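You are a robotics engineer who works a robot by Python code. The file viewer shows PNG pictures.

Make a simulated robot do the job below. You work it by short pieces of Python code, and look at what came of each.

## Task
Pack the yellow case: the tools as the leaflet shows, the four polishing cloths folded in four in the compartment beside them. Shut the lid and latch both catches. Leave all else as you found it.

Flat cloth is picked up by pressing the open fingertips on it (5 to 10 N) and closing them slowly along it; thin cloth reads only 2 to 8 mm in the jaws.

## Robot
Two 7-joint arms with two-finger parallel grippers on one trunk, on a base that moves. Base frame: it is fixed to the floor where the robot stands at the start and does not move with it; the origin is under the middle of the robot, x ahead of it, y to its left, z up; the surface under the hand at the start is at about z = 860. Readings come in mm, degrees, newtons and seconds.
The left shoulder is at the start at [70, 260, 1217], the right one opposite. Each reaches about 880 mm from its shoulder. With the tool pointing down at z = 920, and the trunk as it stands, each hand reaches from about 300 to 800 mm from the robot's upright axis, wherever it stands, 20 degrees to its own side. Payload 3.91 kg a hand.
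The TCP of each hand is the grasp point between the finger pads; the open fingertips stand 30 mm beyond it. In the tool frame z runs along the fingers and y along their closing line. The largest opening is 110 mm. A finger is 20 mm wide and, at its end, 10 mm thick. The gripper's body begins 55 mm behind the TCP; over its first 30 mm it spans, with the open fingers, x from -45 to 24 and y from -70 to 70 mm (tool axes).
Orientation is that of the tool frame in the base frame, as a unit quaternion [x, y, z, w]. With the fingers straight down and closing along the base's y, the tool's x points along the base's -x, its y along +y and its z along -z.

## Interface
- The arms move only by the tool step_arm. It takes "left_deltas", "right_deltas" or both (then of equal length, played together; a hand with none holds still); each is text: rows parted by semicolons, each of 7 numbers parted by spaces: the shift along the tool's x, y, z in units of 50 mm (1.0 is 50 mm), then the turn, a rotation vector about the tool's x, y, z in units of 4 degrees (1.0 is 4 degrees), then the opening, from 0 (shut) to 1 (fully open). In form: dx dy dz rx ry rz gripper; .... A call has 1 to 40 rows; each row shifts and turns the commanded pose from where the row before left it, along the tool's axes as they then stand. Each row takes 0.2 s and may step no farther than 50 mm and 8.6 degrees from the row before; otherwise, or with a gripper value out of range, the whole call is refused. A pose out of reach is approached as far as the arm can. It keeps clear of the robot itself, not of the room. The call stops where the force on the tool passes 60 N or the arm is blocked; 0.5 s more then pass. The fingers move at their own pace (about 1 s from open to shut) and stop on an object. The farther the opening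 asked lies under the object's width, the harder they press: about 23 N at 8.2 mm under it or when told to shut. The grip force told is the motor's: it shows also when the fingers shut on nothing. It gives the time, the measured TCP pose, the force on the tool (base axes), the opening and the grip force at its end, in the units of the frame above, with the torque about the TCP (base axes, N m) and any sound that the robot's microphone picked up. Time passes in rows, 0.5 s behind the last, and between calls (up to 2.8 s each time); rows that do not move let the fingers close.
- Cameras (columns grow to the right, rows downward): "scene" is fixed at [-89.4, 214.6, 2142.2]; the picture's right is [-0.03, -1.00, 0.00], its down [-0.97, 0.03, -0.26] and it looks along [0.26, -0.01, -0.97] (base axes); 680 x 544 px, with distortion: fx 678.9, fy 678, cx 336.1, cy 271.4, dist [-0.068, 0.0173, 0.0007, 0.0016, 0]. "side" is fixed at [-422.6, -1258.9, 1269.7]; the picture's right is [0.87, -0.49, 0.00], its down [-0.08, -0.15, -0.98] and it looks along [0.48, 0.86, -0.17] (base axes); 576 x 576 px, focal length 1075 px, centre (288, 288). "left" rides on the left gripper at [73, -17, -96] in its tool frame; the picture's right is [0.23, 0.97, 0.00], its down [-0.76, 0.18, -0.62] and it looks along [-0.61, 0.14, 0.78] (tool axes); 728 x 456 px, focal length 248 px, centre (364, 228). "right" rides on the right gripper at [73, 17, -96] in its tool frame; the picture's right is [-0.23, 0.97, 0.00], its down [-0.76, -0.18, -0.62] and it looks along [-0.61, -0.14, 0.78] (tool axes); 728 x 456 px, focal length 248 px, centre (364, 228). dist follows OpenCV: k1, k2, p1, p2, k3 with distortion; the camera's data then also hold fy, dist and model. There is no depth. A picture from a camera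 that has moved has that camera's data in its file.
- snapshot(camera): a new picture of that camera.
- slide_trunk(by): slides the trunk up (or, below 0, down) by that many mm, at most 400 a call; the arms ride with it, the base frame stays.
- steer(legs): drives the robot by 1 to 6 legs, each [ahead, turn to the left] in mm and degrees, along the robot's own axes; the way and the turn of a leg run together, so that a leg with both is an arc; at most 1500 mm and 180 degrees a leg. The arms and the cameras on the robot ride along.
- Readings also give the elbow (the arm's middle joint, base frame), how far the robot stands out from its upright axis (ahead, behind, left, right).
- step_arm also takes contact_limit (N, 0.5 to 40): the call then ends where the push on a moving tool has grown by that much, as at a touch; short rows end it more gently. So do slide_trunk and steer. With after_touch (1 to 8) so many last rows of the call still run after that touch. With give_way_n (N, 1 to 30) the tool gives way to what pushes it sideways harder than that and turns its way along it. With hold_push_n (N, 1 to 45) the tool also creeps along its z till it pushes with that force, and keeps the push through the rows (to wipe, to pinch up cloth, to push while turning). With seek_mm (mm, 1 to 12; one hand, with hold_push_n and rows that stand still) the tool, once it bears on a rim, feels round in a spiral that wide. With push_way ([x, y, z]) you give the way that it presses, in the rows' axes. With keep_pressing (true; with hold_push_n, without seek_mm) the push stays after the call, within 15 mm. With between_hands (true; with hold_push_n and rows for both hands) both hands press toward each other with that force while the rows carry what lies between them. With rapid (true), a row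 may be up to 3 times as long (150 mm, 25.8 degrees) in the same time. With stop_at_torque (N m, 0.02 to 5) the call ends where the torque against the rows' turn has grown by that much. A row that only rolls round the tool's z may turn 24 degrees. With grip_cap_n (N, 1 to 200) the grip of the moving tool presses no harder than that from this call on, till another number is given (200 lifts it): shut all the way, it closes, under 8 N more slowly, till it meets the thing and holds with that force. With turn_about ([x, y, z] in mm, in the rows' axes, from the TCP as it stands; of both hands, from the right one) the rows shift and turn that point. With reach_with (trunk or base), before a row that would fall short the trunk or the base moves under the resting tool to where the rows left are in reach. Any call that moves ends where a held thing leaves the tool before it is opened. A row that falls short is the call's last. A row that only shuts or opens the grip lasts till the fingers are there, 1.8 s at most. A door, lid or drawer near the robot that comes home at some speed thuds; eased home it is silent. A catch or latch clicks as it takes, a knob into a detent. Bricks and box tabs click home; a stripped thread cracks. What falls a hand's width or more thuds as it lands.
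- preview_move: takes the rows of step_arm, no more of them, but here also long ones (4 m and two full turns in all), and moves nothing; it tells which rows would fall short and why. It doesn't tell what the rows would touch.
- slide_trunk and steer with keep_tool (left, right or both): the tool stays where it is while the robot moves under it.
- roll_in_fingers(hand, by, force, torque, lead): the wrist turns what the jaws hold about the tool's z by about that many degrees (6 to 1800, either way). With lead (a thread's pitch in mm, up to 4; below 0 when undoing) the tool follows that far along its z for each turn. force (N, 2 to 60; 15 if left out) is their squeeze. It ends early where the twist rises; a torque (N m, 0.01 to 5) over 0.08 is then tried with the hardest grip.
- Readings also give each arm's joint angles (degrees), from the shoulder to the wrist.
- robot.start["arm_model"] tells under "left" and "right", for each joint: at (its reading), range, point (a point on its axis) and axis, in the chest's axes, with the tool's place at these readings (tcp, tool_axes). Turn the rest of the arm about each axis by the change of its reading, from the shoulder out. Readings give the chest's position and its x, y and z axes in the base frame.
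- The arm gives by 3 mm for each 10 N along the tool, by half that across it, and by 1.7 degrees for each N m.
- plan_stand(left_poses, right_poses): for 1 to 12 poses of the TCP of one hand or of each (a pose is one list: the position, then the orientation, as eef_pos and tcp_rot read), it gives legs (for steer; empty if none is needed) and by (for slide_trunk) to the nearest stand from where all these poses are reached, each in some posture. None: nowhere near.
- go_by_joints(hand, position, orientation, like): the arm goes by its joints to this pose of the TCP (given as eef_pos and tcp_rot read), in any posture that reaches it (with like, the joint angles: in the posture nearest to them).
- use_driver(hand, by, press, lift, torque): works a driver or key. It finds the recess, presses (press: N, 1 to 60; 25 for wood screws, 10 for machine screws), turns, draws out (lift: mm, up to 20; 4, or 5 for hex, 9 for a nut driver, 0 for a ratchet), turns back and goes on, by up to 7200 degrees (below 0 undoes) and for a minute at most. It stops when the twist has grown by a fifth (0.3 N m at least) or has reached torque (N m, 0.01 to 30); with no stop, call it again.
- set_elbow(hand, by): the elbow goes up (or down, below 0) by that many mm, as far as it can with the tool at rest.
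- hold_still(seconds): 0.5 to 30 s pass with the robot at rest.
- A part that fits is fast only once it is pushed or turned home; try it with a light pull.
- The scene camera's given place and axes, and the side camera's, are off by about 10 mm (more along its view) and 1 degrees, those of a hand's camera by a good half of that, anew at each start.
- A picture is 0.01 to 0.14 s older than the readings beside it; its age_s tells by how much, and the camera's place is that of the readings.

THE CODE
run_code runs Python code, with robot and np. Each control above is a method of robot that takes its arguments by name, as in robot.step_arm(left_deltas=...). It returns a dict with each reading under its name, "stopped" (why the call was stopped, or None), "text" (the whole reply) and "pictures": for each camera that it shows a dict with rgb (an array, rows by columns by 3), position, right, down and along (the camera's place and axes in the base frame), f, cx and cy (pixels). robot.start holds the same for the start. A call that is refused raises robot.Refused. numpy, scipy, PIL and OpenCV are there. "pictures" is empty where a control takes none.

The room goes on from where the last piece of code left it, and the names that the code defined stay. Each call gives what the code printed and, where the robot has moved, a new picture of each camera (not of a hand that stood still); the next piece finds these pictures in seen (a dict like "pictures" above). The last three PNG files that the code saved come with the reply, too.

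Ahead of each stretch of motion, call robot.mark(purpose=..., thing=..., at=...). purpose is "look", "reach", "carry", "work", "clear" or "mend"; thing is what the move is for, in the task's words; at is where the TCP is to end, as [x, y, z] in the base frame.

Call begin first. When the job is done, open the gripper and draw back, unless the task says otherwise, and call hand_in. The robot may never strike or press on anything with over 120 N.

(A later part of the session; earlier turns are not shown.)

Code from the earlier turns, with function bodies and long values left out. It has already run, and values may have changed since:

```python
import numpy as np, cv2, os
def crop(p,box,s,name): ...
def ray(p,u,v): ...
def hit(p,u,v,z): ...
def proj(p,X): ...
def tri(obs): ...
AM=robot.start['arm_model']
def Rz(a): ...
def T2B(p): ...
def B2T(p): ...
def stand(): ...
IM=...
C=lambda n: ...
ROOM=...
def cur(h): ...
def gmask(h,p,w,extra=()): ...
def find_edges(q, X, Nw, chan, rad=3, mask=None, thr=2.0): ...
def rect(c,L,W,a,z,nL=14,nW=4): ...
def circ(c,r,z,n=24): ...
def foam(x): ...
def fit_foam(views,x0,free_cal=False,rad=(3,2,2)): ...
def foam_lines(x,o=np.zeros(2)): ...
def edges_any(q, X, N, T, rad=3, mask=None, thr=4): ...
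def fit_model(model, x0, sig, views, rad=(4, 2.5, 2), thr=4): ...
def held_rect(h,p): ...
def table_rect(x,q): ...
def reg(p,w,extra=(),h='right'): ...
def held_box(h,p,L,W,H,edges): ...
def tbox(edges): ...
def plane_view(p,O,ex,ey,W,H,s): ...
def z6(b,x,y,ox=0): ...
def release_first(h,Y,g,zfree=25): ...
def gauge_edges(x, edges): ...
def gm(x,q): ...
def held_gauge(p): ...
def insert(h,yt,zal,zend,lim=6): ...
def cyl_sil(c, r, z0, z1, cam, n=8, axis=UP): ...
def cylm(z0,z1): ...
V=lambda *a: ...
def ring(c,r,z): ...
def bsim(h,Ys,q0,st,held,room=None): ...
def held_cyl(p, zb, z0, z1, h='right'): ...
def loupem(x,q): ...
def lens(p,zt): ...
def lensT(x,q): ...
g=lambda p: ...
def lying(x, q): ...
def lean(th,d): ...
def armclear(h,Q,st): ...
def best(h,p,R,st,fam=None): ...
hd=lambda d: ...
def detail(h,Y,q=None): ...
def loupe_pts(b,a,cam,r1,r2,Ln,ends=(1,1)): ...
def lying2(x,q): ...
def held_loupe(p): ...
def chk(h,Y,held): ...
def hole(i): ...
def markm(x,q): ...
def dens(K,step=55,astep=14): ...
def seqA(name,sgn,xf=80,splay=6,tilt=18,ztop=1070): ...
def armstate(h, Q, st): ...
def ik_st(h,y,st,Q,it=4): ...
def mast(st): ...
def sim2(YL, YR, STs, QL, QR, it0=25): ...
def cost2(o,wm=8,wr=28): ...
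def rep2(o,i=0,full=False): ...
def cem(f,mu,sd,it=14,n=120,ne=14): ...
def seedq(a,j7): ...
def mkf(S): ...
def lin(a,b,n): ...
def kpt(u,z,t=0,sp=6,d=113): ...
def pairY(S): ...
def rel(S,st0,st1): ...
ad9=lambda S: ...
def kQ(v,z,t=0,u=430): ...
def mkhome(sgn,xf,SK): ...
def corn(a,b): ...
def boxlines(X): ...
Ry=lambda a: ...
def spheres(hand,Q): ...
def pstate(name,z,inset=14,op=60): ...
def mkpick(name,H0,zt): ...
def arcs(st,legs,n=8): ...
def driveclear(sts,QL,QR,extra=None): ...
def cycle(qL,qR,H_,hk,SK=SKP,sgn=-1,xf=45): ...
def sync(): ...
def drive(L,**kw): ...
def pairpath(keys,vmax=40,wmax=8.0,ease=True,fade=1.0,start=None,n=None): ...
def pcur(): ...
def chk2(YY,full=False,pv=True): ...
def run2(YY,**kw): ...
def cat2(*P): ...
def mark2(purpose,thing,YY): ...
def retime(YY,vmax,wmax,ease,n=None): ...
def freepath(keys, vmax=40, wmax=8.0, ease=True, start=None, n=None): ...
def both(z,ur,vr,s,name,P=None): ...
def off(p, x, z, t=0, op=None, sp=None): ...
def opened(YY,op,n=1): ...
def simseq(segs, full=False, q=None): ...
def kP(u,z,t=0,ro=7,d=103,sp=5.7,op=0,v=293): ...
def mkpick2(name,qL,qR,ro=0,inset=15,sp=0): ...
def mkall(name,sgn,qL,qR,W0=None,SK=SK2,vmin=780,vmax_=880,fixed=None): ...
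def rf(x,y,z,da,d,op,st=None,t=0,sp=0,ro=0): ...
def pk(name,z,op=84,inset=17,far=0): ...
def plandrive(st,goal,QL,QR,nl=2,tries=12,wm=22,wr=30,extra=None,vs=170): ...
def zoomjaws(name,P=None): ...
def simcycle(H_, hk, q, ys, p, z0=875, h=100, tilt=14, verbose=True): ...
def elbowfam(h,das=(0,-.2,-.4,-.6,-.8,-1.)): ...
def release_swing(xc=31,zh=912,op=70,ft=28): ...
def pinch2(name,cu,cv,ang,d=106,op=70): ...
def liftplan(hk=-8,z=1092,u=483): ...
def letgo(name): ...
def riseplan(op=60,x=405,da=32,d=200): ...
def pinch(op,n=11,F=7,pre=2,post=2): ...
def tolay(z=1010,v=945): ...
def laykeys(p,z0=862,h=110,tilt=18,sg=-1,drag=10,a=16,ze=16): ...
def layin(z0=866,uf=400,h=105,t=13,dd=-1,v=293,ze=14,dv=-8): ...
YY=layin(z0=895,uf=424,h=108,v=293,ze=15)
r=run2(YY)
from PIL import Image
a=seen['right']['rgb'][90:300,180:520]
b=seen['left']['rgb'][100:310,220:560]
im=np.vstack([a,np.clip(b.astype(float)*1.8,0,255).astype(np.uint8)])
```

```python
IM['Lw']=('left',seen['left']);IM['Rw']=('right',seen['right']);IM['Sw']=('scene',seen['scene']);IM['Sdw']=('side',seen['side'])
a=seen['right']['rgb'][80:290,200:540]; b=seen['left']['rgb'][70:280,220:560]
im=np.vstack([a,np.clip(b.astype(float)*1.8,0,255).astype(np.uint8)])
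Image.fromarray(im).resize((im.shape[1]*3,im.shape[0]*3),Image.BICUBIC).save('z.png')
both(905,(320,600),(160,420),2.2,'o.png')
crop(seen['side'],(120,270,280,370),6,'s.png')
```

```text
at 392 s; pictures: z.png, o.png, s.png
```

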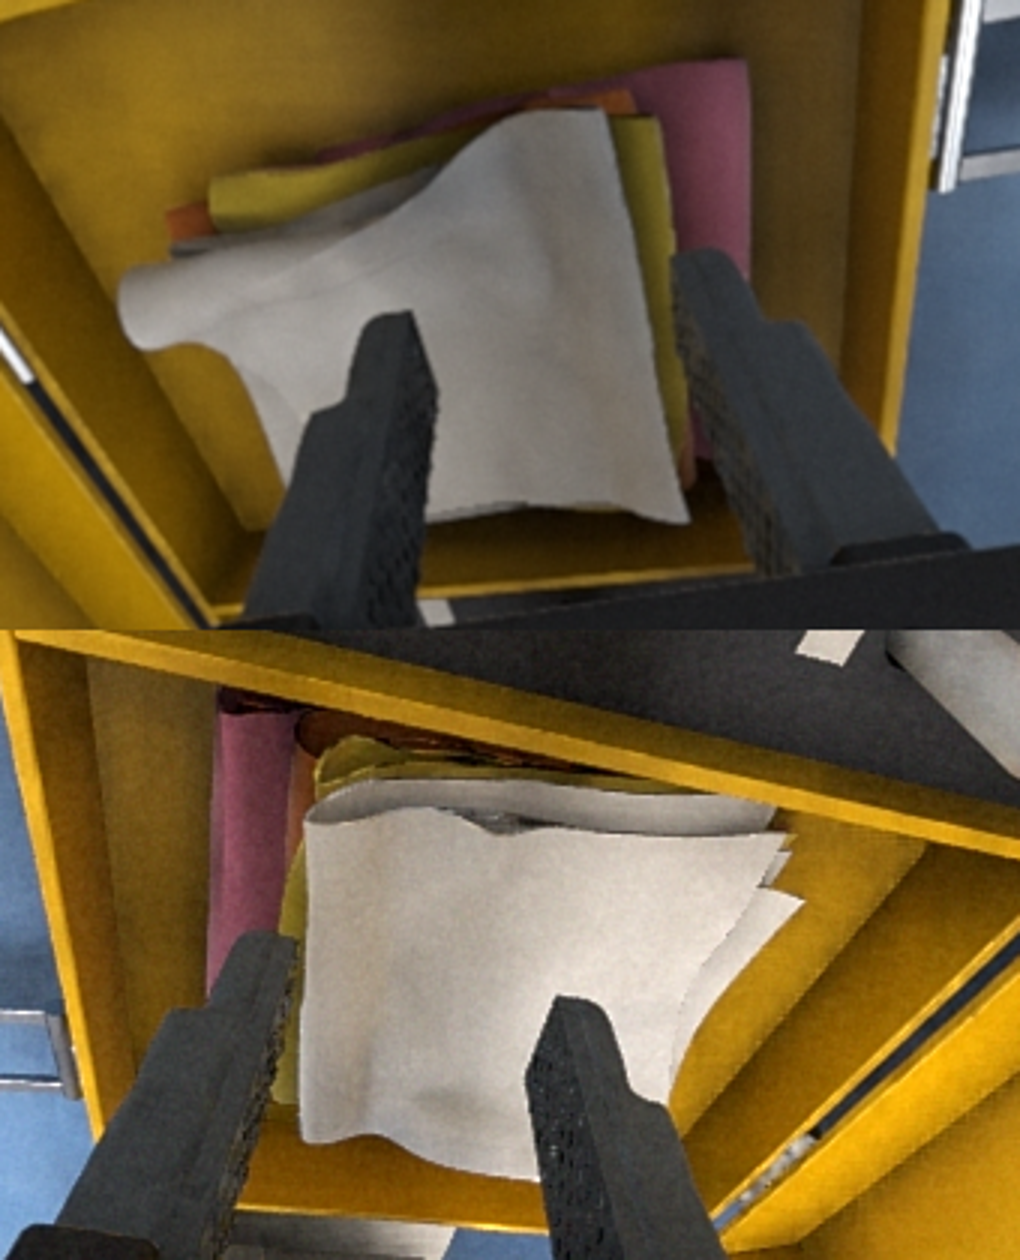

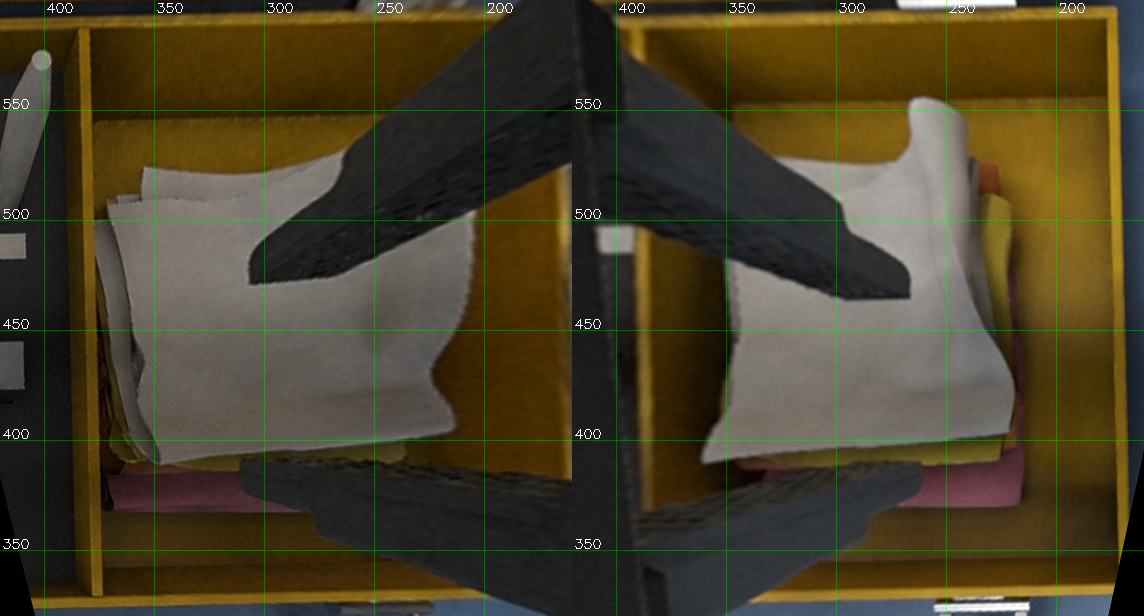

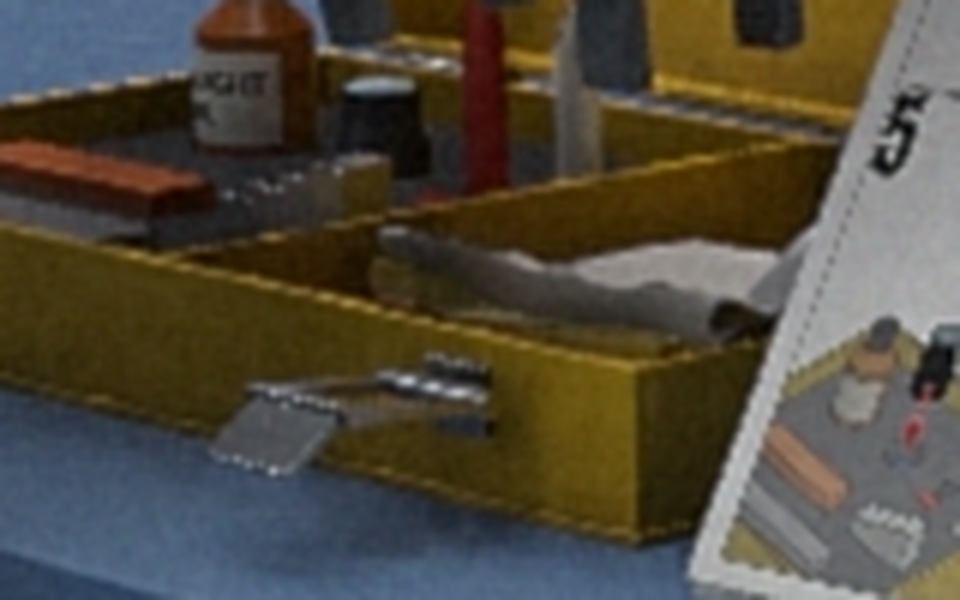

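```python
crop(seen['scene'],(160,150,300,280),7,'s.png')
pR=C('Rw');pL=C('Lw');pS=C('Sw');pD=C('Sdw')
for z in (900,910,920,930,940,950):
    X=hit(pR,241,177,z);print(z,B2T(X).round(),proj(pS,X).round(),proj(pL,X).round(),proj(pD,X).round())
print(B2T(pR['position']),B2T(pL['position']))
# near corners
print(B2T(tri([(pR,402,117),(pL,321,241)])[0]),tri([(pR,402,117),(pL,321,241)])[1])
print(B2T(tri([(pR,429,254),(pL,322,134)])[0]),tri([(pR,429,254),(pL,322,134)])[1])
```

```text
900 [553. 249. 900.] [[235. 159.]] [[451. 234.]] [[294. 313.]]
910 [545. 245. 910.] [[237. 160.]] [[445. 242.]] [[292. 309.]]
920 [537. 241. 920.] [[239. 160.]] [[440. 251.]] [[290. 304.]]
930 [530. 238. 930.] [[242. 161.]] [[434. 259.]] [[288. 299.]]
940 [522. 234. 940.] [[244. 162.]] [[428. 268.]] [[286. 294.]]
950 [514. 230. 950.] [[246. 163.]] [[422. 277.]] [[285. 289.]]
[ 401.97683487  173.60804212 1096.40126066] [ 388.2362474   449.21733355 1070.56939935]
[403.41539472 220.86563631 911.2       ] [0.9 0.9]
[389.99284562 352.21446644 914.        ] [0.4 0.4]
at 392 s; pictures: s.png
```

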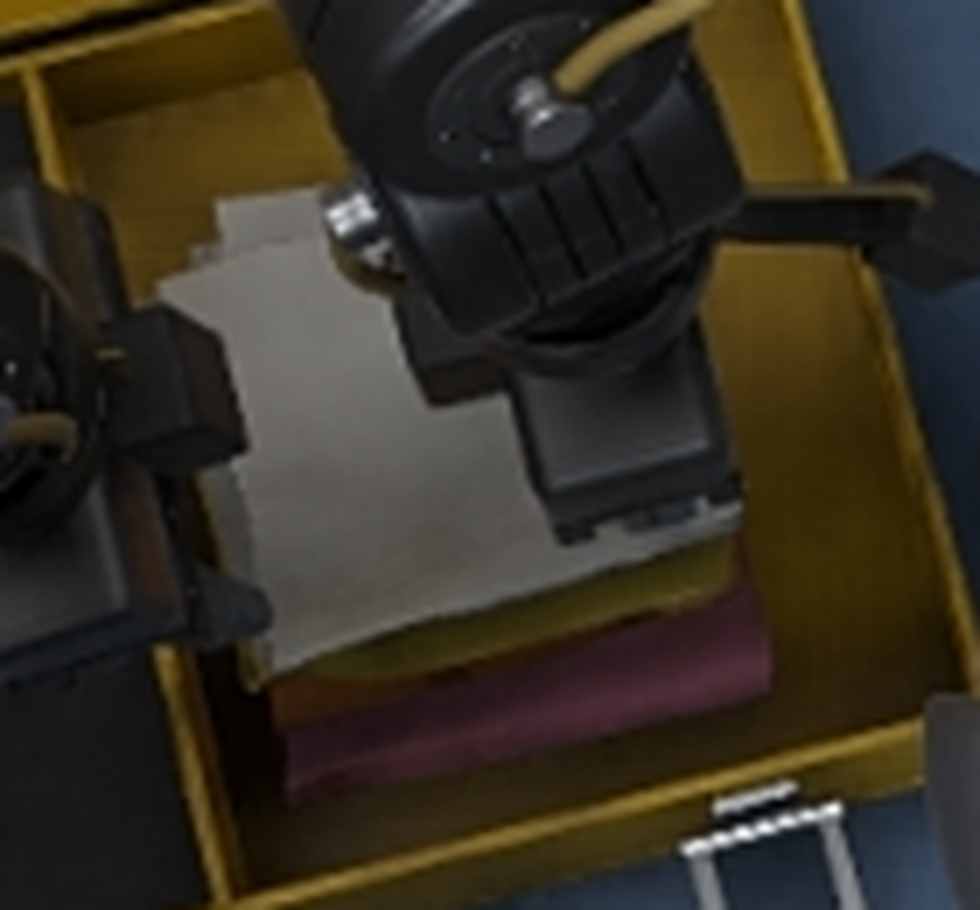

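```python
def grid(p,box_,s,gain=1.0,step=10):
    im=np.clip(p['rgb'].astype(float)*gain,0,255).astype(np.uint8)
    im=np.array(Image.fromarray(im).crop(box_).resize((int((box_[2]-box_[0])*s),int((box_[3]-box_[1])*s)),Image.BICUBIC))
    for x in range((box_[0]//step+1)*step,box_[2],step):
        X=int((x+.5-box_[0])*s);cv2.line(im,(X,0),(X,6),(0,255,0),1);cv2.putText(im,str(x),(X-12,18),0,.38,(0,255,0),1,cv2.LINE_AA)
    for y in range((box_[1]//step+1)*step,box_[3],step):
        Y=int((y+.5-box_[1])*s);cv2.line(im,(0,Y),(6,Y),(0,255,0),1);cv2.putText(im,str(y),(8,Y+4),0,.38,(0,255,0),1,cv2.LINE_AA)
    for x in range((box_[0]//step+1)*step,box_[2],step):
        for y in range((box_[1]//step+1)*step,box_[3],step):
            cv2.circle(im,(int((x+.5-box_[0])*s),int((y+.5-box_[1])*s)),1,(0,255,0),-1)
    return im
Image.fromarray(grid(seen['right'],(495,45,640,160),7)).save('a.png')
Image.fromarray(grid(seen['left'],(155,170,265,245),9,1.8)).save('b.png')
Image.fromarray(np.hstack([grid(seen['side'],(145,320,215,360),9,1.5),grid(seen['side'],(40,295,110,335),9,1.5)])).save('c.png')
print(list(IM.keys()))
```

```text
['L0', 'L1', 'L2', 'R0', 'R1', 'R2', 'S', 'S0', 'Sd', 'R3', 'L3', 'R4', 'R5', 'R7', 'L8', 'R8', 'L9', 'R9', 'Sd9', 'S9', 'L10', 'R10', 'S11', 'L11', 'R11', 'L12', 'R12', 'S13', 'Sd13', 'S14', 'Sd14', 'Lw', 'Rw', 'Sw', 'Sdw']
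at 392 s; pictures: a.png, b.png, c.png
```

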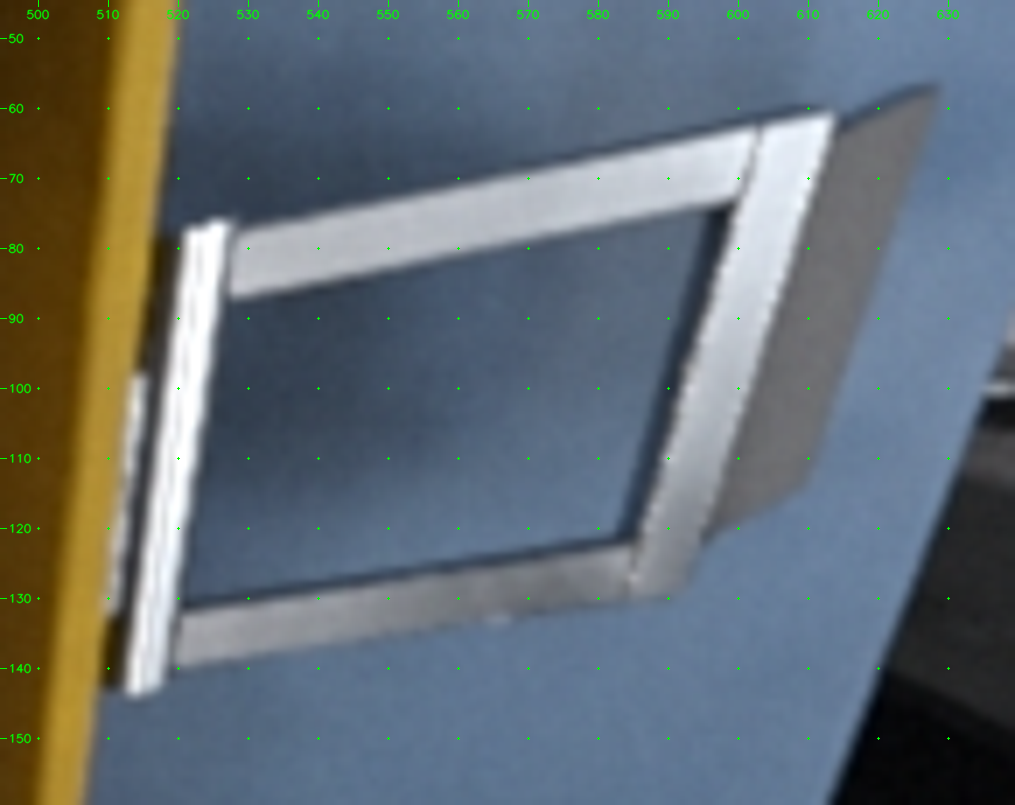

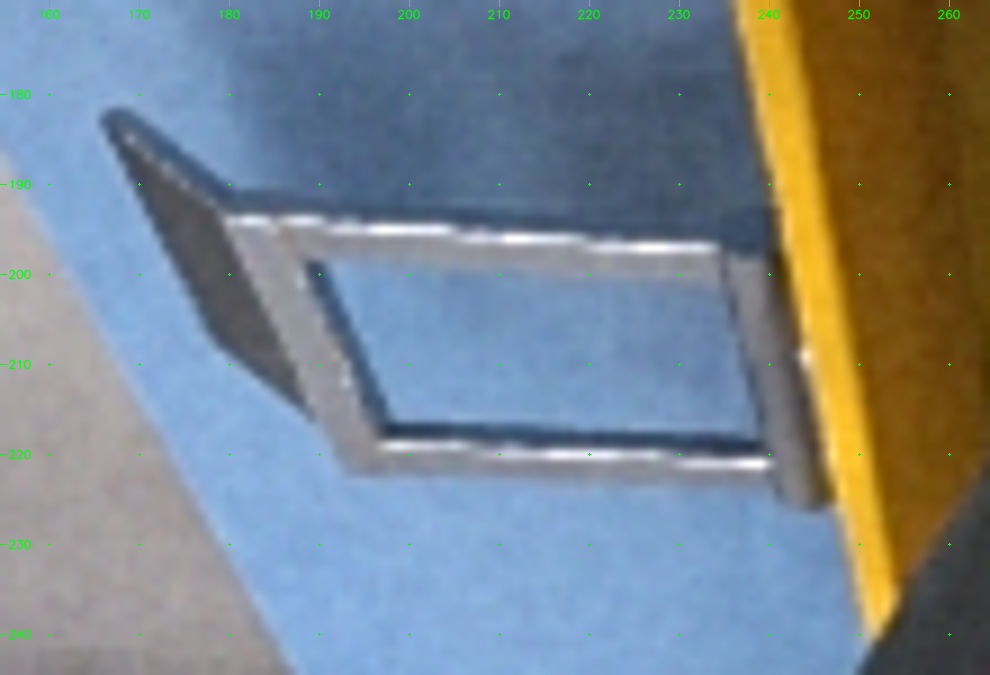

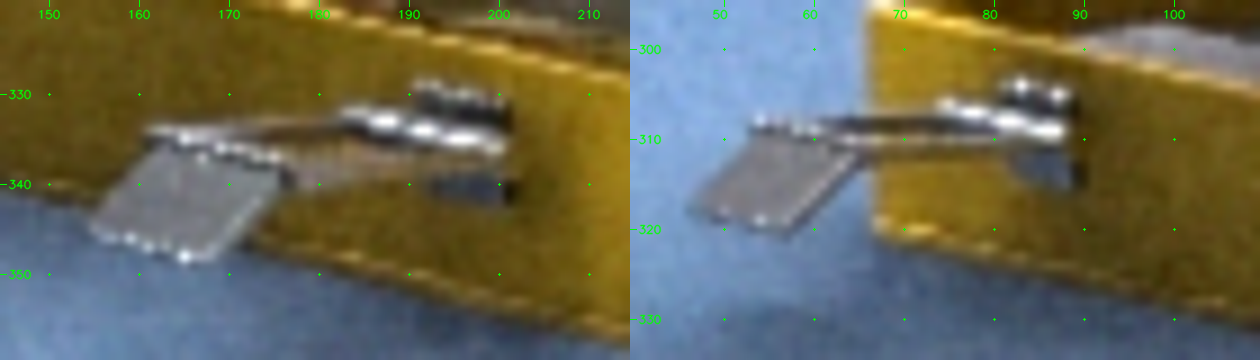

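```python
def T3(obs,name=''):
    X,res=tri(obs);print(name,B2T(X).round(1),res);return B2T(X)
T3([(pR,613.7,60.6),(pL,193,222),(pD,175,337.5)],'loop outer right')
T3([(pR,591,130),(pL,179.3,193.7),(pD,161,334)],'loop outer left')
T3([(pR,628.7,56.7),(pL,178.5,208),(pD,167,348)],'tab right')
T3([(pR,609.5,114),(pL,165.7,183),(pD,154.5,345)],'tab left')
T3([(pR,524,76.5),(pL,244,226),(pD,200,336)],'pin right')
T3([(pR,515,143),(pL,238,196),(pD,183,333)],'pin left')
print('hand cams only')
T3([(pR,613.7,60.6),(pL,193,222)],'loop outer right')
T3([(pR,591,130),(pL,179.3,193.7)],'loop outer left')
T3([(pR,628.7,56.7),(pL,178.5,208)],'tab right')
T3([(pR,609.5,114),(pL,165.7,183)],'tab left')
T3([(pR,524,76.5),(pL,244,226)],'pin right')
T3([(pR,515,143),(pL,238,196)],'pin left')
ims=[]
for n in IM:
    p=C(n);q=proj(p,T2B([290,553,895]))[0];H,W=p['rgb'].shape[:2]
    if 20<q[0]<W-20 and 15<q[1]<H-15: print(n,q.round(),np.linalg.norm(p['position']-T2B([290,553,895])).round())
print('handle')
for n in IM:
    p=C(n);q=proj(p,T2B([678,405,1199]))[0];H,W=p['rgb'].shape[:2]
    if 20<q[0]<W-20 and 5<q[1]<H-15: print(n,q.round(),np.linalg.norm(p['position']-T2B([678,405,1199])).round())
Image.fromarray(grid(seen['scene'],(0,0,250,95),5,1.5)).save('a.png')
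Image.fromarray(grid(seen['side'],(190,120,390,190),6,1.5)).save('b.png')
```

```text
loop outer right [273.2 216.6 904.8] [3.7 1.8 4.4]
loop outer left [273.3 257.1 904.7] [2.9 1.5 2.9]
tab right [256.6 218.5 890.8] [3.  1.7 3.2]
tab left [256.  253.  890.6] [2.4 1.8 2.4]
pin right [321.1 215.5 900.6] [2.9 1.1 3.3]
pin left [320. 260. 899.] [2.4 1.2 2.8]
hand cams only
loop outer right [272.8 214.2 901. ] [0.3 0.3]
loop outer left [272.3 255.8 901.3] [0.6 0.6]
tab right [255.2 216.5 886.8] [0.5 0.5]
tab left [254.4 251.8 887. ] [0.4 0.4]
pin right [321.3 213.5 897.8] [0.3 0.3]
pin left [320.1 258.6 896.7] [0. 0.]
S [105. 325.] 1316.0
S0 [105. 325.] 1316.0
Sd [ 73. 315.] 1980.0
R7 [541. 165.] 221.0
L8 [309.  67.] 283.0
R8 [368. 259.] 400.0
L9 [93. 92.] 390.0
R9 [514. 201.] 385.0
Sd9 [ 73. 315.] 1980.0
S9 [105. 325.] 1316.0
R10 [501. 361.] 428.0
S11 [105. 325.] 1316.0
R11 [467. 313.] 476.0
R12 [689. 223.] 494.0
S13 [105. 325.] 1316.0
Sd13 [ 73. 315.] 1980.0
S14 [105. 325.] 1316.0
Sd14 [ 73. 315.] 1980.0
Rw [505. 339.] 444.0
Sw [105. 325.] 1316.0
Sdw [ 73. 315.] 1980.0
handle
L1 [374. 397.] 267.0
S [100.  32.] 1182.0
S0 [100.  32.] 1182.0
Sd [283. 138.] 2057.0
R4 [390. 108.] 217.0
Sd9 [283. 138.] 2057.0
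S9 [100.  32.] 1182.0
S11 [100.  32.] 1182.0
S13 [100.  32.] 1182.0
Sd13 [283. 138.] 2057.0
S14 [100.  32.] 1182.0
Sd14 [283. 138.] 2057.0
Sw [100.  32.] 1182.0
Sdw [283. 138.] 2057.0
at 392 s; pictures: a.png, b.png
```

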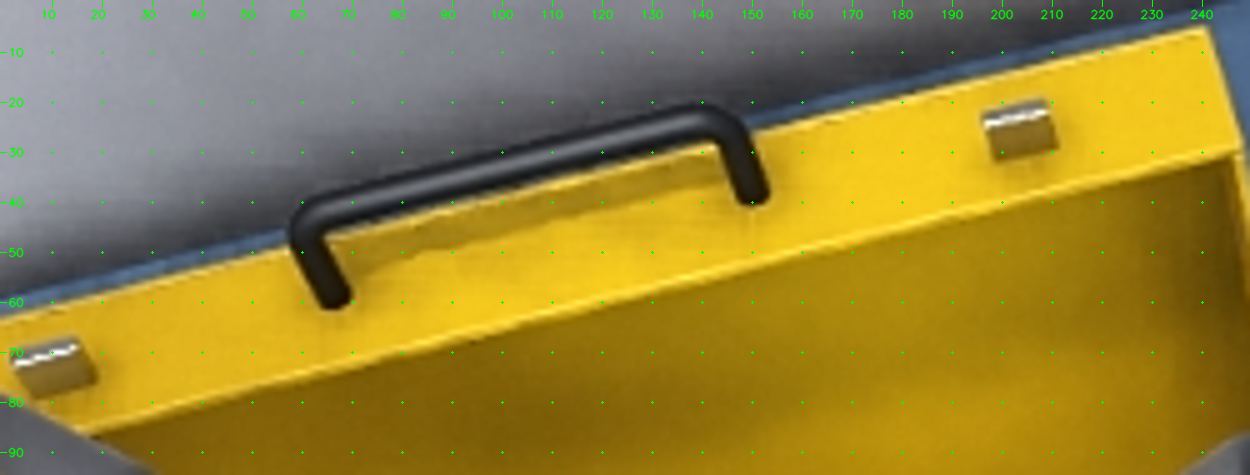

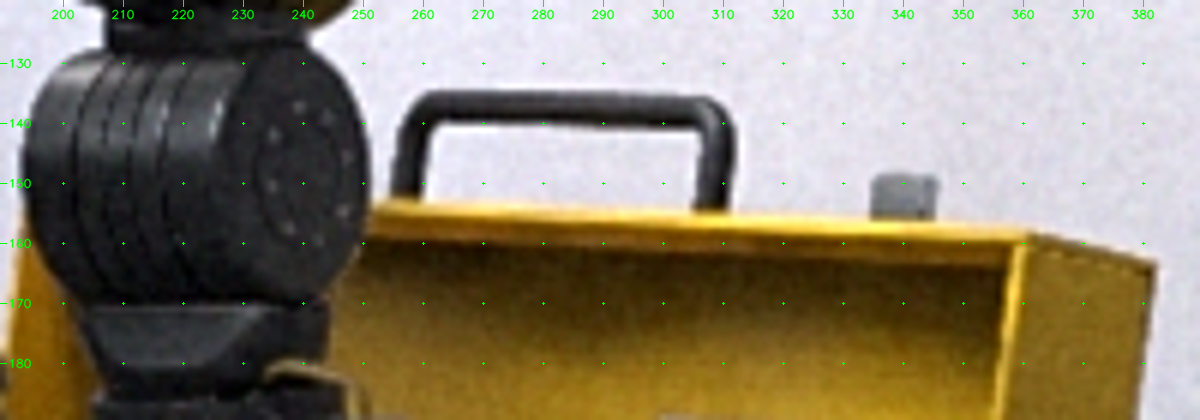

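```python
Image.fromarray(np.vstack([IM['L1'][1]['rgb'],IM['R4'][1]['rgb']])).save('a.png')
Image.fromarray(grid(IM['R7'][1],(480,110,610,215),7)).save('b.png')
Image.fromarray(grid(IM['L8'][1],(260,30,360,105),9,1.6)).save('c.png')
```

```text
at 392 s; pictures: a.png, b.png, c.png
```

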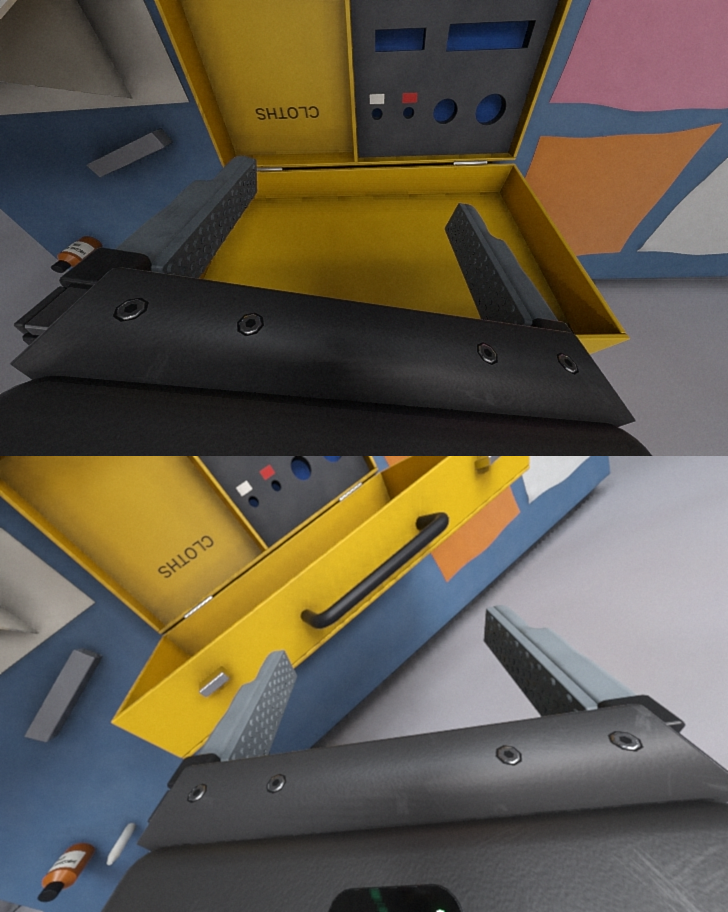

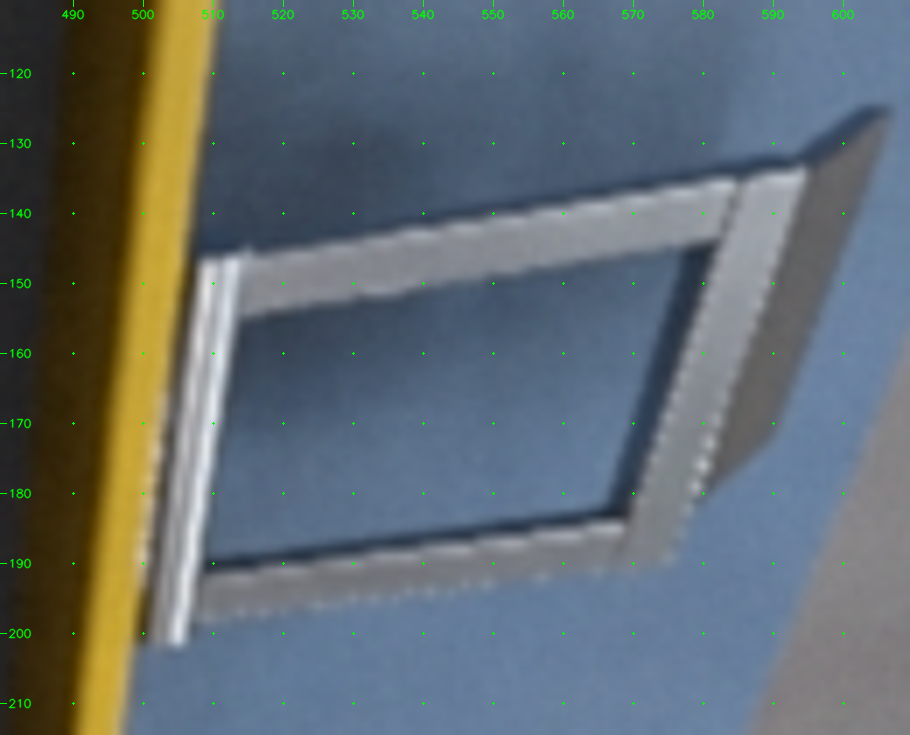

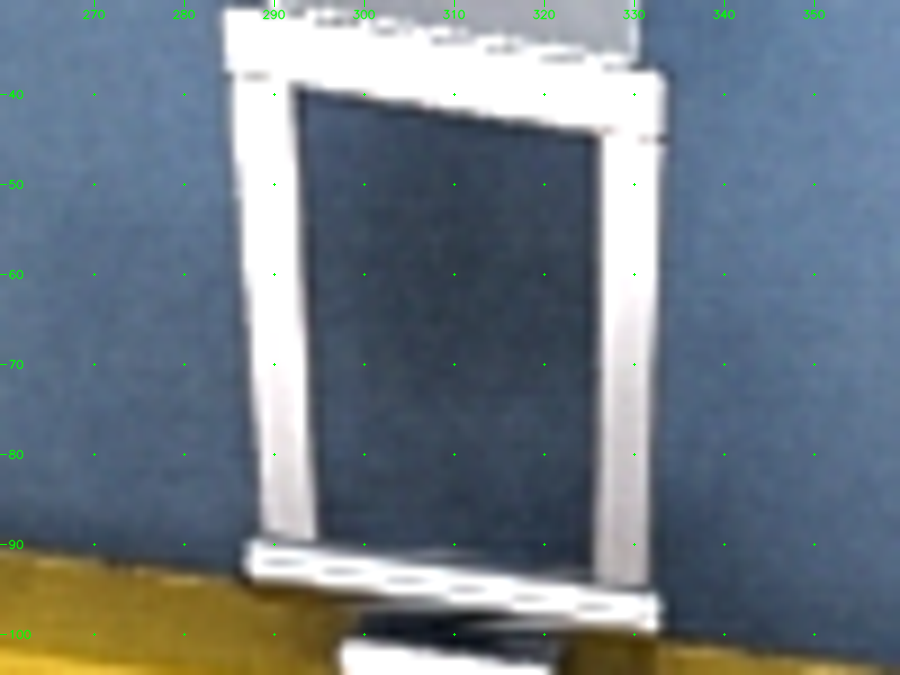

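```python
r7=C('R7');l8=C('L8');r4=C('R4');l1=C('L1')
print(B2T(r7['position']),B2T(l8['position']))
T3([(r7,595,133),(l8,333.3,37.5)],'L catch outer left')
T3([(r7,575.5,190.3),(l8,284.5,30.5)],'L catch outer right')
T3([(r7,510,146),(l8,333,97.5)],'pin left')
T3([(r7,503.5,201.5),(l8,287,92)],'pin right')
Image.fromarray(grid(IM['R4'][1],(280,30,470,190),6)).save('a.png')
Image.fromarray(grid(IM['R4'][1],(100,120,250,305),6)).save('b.png')
Image.fromarray(np.vstack([grid(IM['L1'][1],(230,150,330,185),10,1.3),grid(IM['L1'][1],(430,145,530,180),10,1.3),grid(seen['right'],(125,90,225,130),10,1.3),grid(seen['right'],(145,145,245,215),10,1.3)])).save('c.png')
```

```text
[ 396.2827029   454.98354635 1061.75310666] [ 257.98065545  601.38061408 1172.16355502]
L catch outer left [255.6 558.6 876. ] [16.7 16.7]
L catch outer right [275.  548.6 927.7] [12.9 12.9]
pin left [308.1 562.2 864.6] [16.4 16.4]
pin right [318.1 547.5 928.4] [12.6 12.6]
at 392 s; pictures: a.png, b.png, c.png
```

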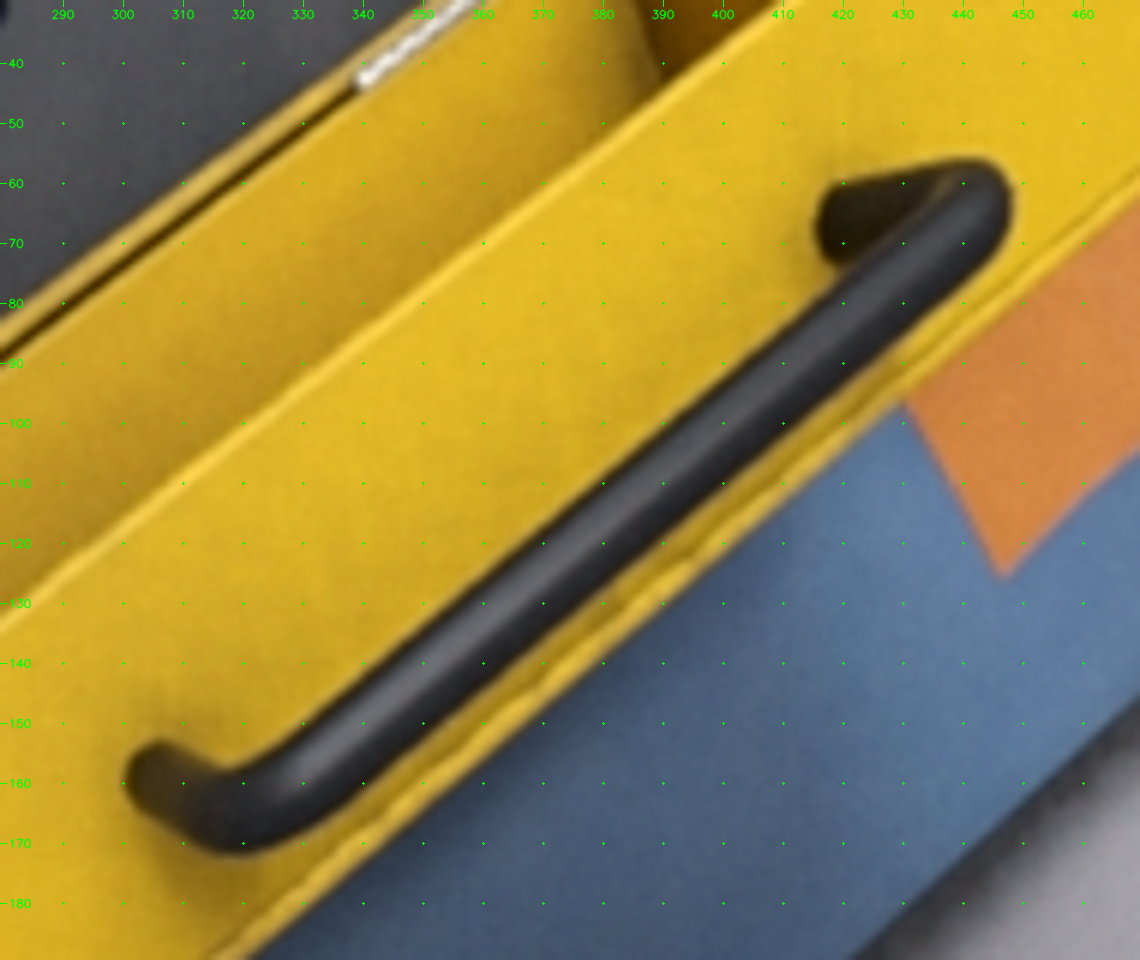

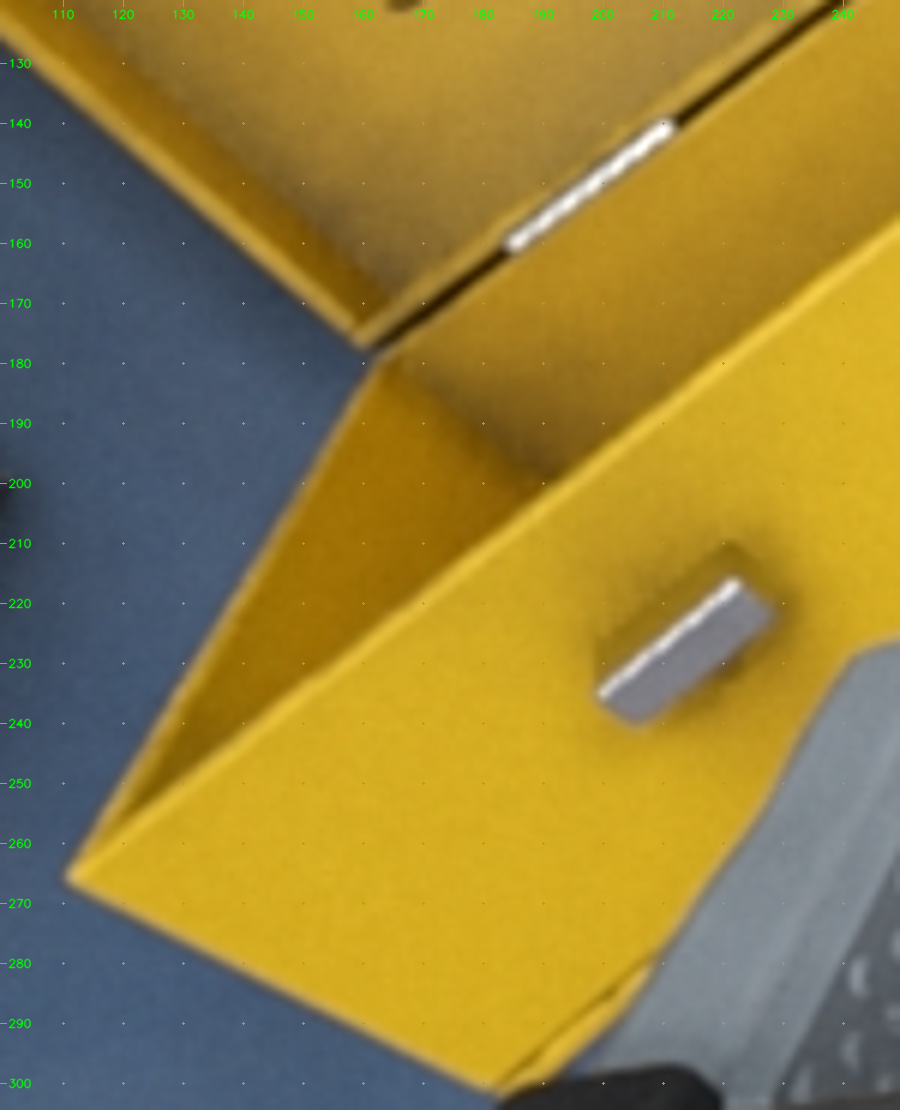

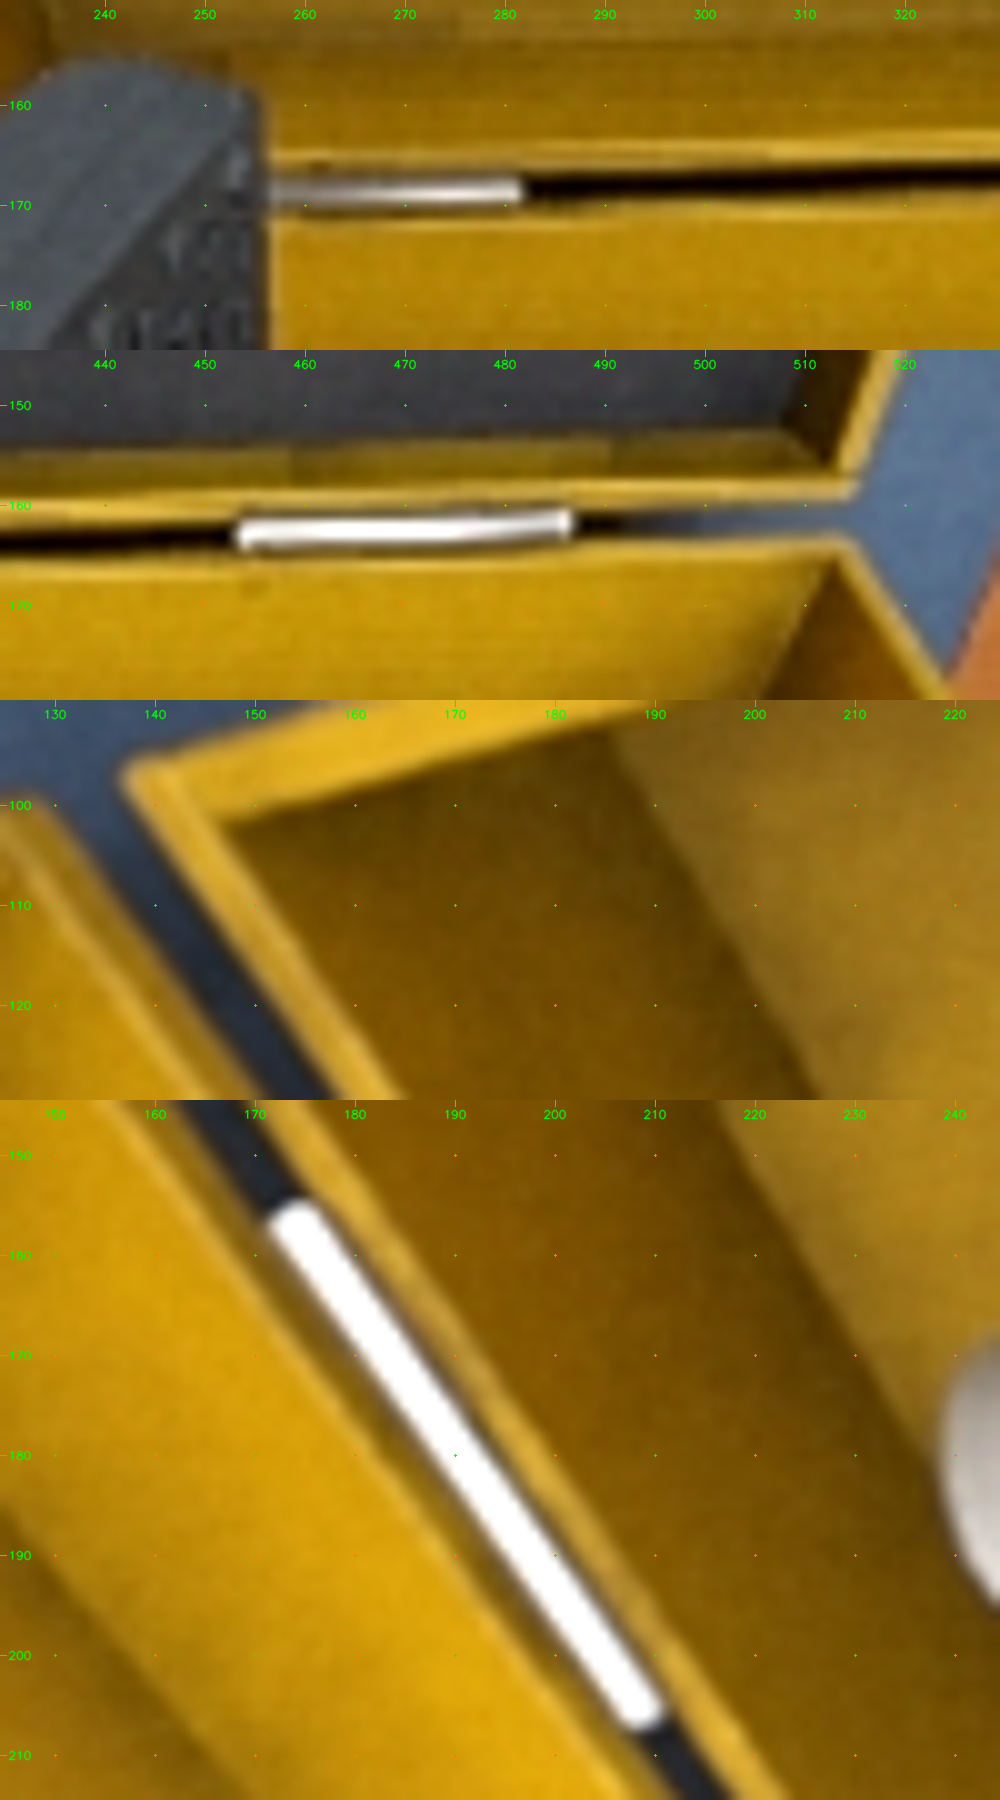

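```python
T3([(r7,575.5,190.3),(l8,333.3,37.5)],'L catch outer left')
T3([(r7,595,133),(l8,284.5,30.5)],'L catch outer right')
T3([(r7,503.5,201.5),(l8,333,97.5)],'pin left')
T3([(r7,510,146),(l8,287,92)],'pin right')
# hinge barrels
T3([(pR,173.5,155.5),(r4,184.5,161)],'hingeR right end')
T3([(pR,209,206.5),(r4,211.5,140),(l1,281.7,168.5)],'hingeR left end')
T3([(r4,339,43.5),(l1,453,163)],'hingeL right end')
for z in (912,914): print(B2T(hit(l1,486.7,161.7,z)).round(1),B2T(hit(l1,453,163,z)).round(1))
T3([(pR,136.5,97),(r4,160,177.7)],'case back right corner')
pD0=C('Sd14');pS0=C('S14')
T3([(r4,110.5,266),(pS,248.5,30),(pD,361,158)],'lid front right corner')
T3([(r4,185,303),(pS,241,4.7),(pD,382.5,163)],'lid back right corner')
T3([(r4,306.5,159),(pS,150,37.5)],'handle foot R')
T3([(r4,421,67),(pS,66.5,58.5)],'handle foot L')
T3([(r4,319,165),(pS,145,25.5),(pD,307.5,139.5)],'handle bend R')
T3([(r4,442,63),(pS,62,44),(pD,260,138)],'handle bend L')
T3([(r4,214,228.5),(pS,202.5,22),(pD,340,149)],'hook R top')
```

```text
L catch outer left [264.7 575.  901.6] [0.1 0.1]
L catch outer right [266.  533.1 901.5] [0.1 0.1]
pin left [312.4 577.9 897.6] [0.3 0.3]
pin right [314.4 532.9 897.7] [0.5 0.5]
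hingeR right end [592.  216.3 912.4] [0.4 0.4]
hingeR left end [590.3 267.3 913.6] [0.1 0.5 0.4]
hingeL right end [583.7 535.7 913.8] [0.3 0.3]
[582.8 588.  912. ] [584.4 536.  912. ]
[581.9 587.  914. ] [583.6 535.3 914. ]
case back right corner [591.1 172.5 910.6] [0. 0.]
lid front right corner [ 647.8  174.  1167.4] [1.6 2.4 1.5]
lid back right corner [ 705.3  175.9 1156.5] [1.  1.1 0.6]
handle foot R [ 674.   333.4 1163.5] [0.1 0.1]
handle foot L [ 671.8  473.3 1161.8] [0.5 0.5]
handle bend R [ 676.5  334.2 1196.3] [3.  2.1 2. ]
handle bend L [ 674.9  467.1 1197.4] [1.7 1.1 1.3]
hook R top [ 669.4  244.4 1181.5] [1.3 1.1 0.9]
at 392 s; pictures: none, as the robot has not moved
```

```python
from scipy.optimize import least_squares
CY=1.4;RC=Rz(CY);HG0=np.array([587.1,401.6,913.3])
K2T=lambda k:HG0+np.asarray(k,float)@RC.T   # case frame -> T
T2K=lambda t:(np.asarray(t,float)-HG0)@RC
def barcentre(p,xs,y0f,w):
    out=[]
    G=p['rgb'].astype(float)
    for x in xs:
        y0=int(round(y0f(x)));col=G[y0-w:y0+w+1,x];lum=col[:,0]
        a,b=lum[:2].mean(),lum[-2:].mean();m=np.percentile(lum,20)
        i=np.where(lum<(a+m)/2)[0][0];j=np.where(lum<(b+m)/2)[0][-1]
        t0=i-1+(lum[i-1]-(a+m)/2)/(lum[i-1]-lum[i]);t1=j+((b+m)/2-lum[j])/(lum[j+1]-lum[j])
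        out.append((x,y0-w+(t0+t1)/2,t1-t0))
    return np.array(out)
b4=barcentre(r4,range(340,421,10),lambda x:151.5-(x-340)*.844,14)
bD=barcentre(pD,range(268,301,8),lambda x:137.5,6)
bS=barcentre(pS,range(80,131,10),lambda x:41.3-(x-70)*.255,6)
print(b4.round(1),bD.round(1),bS.round(1))
def dist(p,x,y,uz):
    d=B2T(ray(p,x,y));o=B2T(p['position']);e=RC[:,1];n=np.cross(d,e);n/=np.linalg.norm(n)
    return (np.array([uz[0],403.5,uz[1]])-o)@n
f=lambda uz:np.r_[[dist(r4,x,y,uz) for x,y,_ in b4],[.5*dist(pD,x,y,uz) for x,y,_ in bD],[.5*dist(pS,x,y,uz) for x,y,_ in bS]]
s=least_squares(f,[678,1199]);print(s.x,f(s.x).round(1))
BAR=T2K([s.x[0],403.5,s.x[1]]);print(BAR,np.hypot(BAR[0],BAR[2]),np.degrees(np.arctan2(BAR[0],BAR[2])))
for X in ([647.8,174,1167.4],[705.3,175.9,1156.5],[674,333.4,1163.5],[671.8,473.3,1161.8],[669.4,244.4,1181.5],[320.7,236,897.5],[313.4,555.4,897.6]): print(T2K(X).round(1))
```

```text
[[340.  151.6  19.6]
 [350.  143.4  19.7]
 [360.  135.1  19.2]
 [370.  126.7  19.3]
 [380.  118.3  18.9]
 [390.  110.   18.8]
 [400.  101.8  18.8]
 [410.   93.3  18.8]
 [420.   82.1  24.2]] [[268.  137.4   5.6]
 [276.  137.5   5.6]
 [284.  137.7   5.7]
 [292.  137.9   6.1]
 [300.  138.4   5.8]] [[ 80.   38.4   8.7]
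 [ 90.   35.8   8.7]
 [100.   33.7   8.7]
 [110.   30.9   8.9]
 [120.   28.6   8.6]
 [130.   26.1   8.9]]
[ 679.33914119 1198.09969963] [-0.4 -0.5 -0.5 -0.5 -0.5 -0.5 -0.6 -0.5  1.2 -0.7 -0.8 -0.7 -0.6 -0.4  1.1  1.1  1.3  1.1  1.2  1.1]
[ 92.258028    -0.3541703  284.79969963] 299.3700262910735 17.949215525259646
[  55.1 -229.   254.1]
[ 112.7 -228.5  243.2]
[ 85.2 -70.3 250.2]
[ 86.4  69.6 248.5]
[  78.4 -159.2  268.2]
[-270.4 -159.   -15.8]
[-269.9  160.4  -15.7]
at 392 s; pictures: none, as the robot has not moved
```

```python
print({k:(np.round(v[0]),np.round(v[1])) for k,v in ROOM.items()})
print(AM['left']['range'],AM['right']['range'],AM['left']['point'])
print(cur('left').round(1),cur('right').round(1),stand())
```

```text
{'table': (array([566., 495., 840.]), array([358., 846.,  21.])), 'case': (array([452., 402., 886.]), array([132., 232.,  26.])), 'handle': (array([ 680.,  405., 1176.]), array([10., 90., 22.])), 'leaflet': (array([ 396.,  -84., 1000.]), array([  4., 210., 151.])), 'wall': (array([1055.,  700., 1200.]), array([ 100., 2000., 1200.])), 'hook1': (array([ 668.,  242., 1168.]), array([12., 14., 14.])), 'hook2': (array([ 662.,  562., 1168.]), array([12., 14., 14.])), 'bottle_in': (array([512., 580., 917.]), array([20., 20., 40.])), 'loupe_in': (array([514., 515., 900.]), array([15., 15., 22.])), 'red_in': (array([515., 462., 917.]), array([ 7.,  7., 40.])), 'white_in': (array([516., 417., 917.]), array([ 7.,  7., 40.])), 'lidplate': (array([ 669.,  404., 1028.]), array([  3., 232., 131.])), 'lidtop': (array([ 669.,  404., 1158.]), array([ 30., 232.,   3.])), 'lidR': (array([ 648.,  175., 1033.]), array([ 30.,   3., 131.])), 'lidL': (array([ 637.,  633., 1033.]), array([ 30.,   3., 131.]))}
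[[-66.0, 170.0], [-23.0, 147.0], [-147.0, 147.0], [2.0, 144.0], [-84.0, 84.0], [-115.0, 115.0], [-172.0, 172.0]] [[-66.0, 170.0], [-23.0, 147.0], [-147.0, 147.0], [2.0, 144.0], [-84.0, 84.0], [-115.0, 115.0], [-172.0, 172.0]] [[69.8, 187.4, 0.1], [69.8, 259.8, 0.2], [86.0, 354.0, 61.5], [154.5, 569.6, 202.6], [361.5, 475.6, 146.8], [384.3, 502.3, 77.7], [384.3, 502.3, 22.7]]
[411.7 360.4 998.7 -89.1   5.5 -12.9  46. ] [ 415.1  242.3 1000.  -268.8    4.8   -1.    46. ] [np.float64(72.44335607626813), np.float64(463.33746897958406), np.float64(-9.549441684282144), np.float64(1299.5999999999997)]
at 392 s; pictures: none, as the robot has not moved
```

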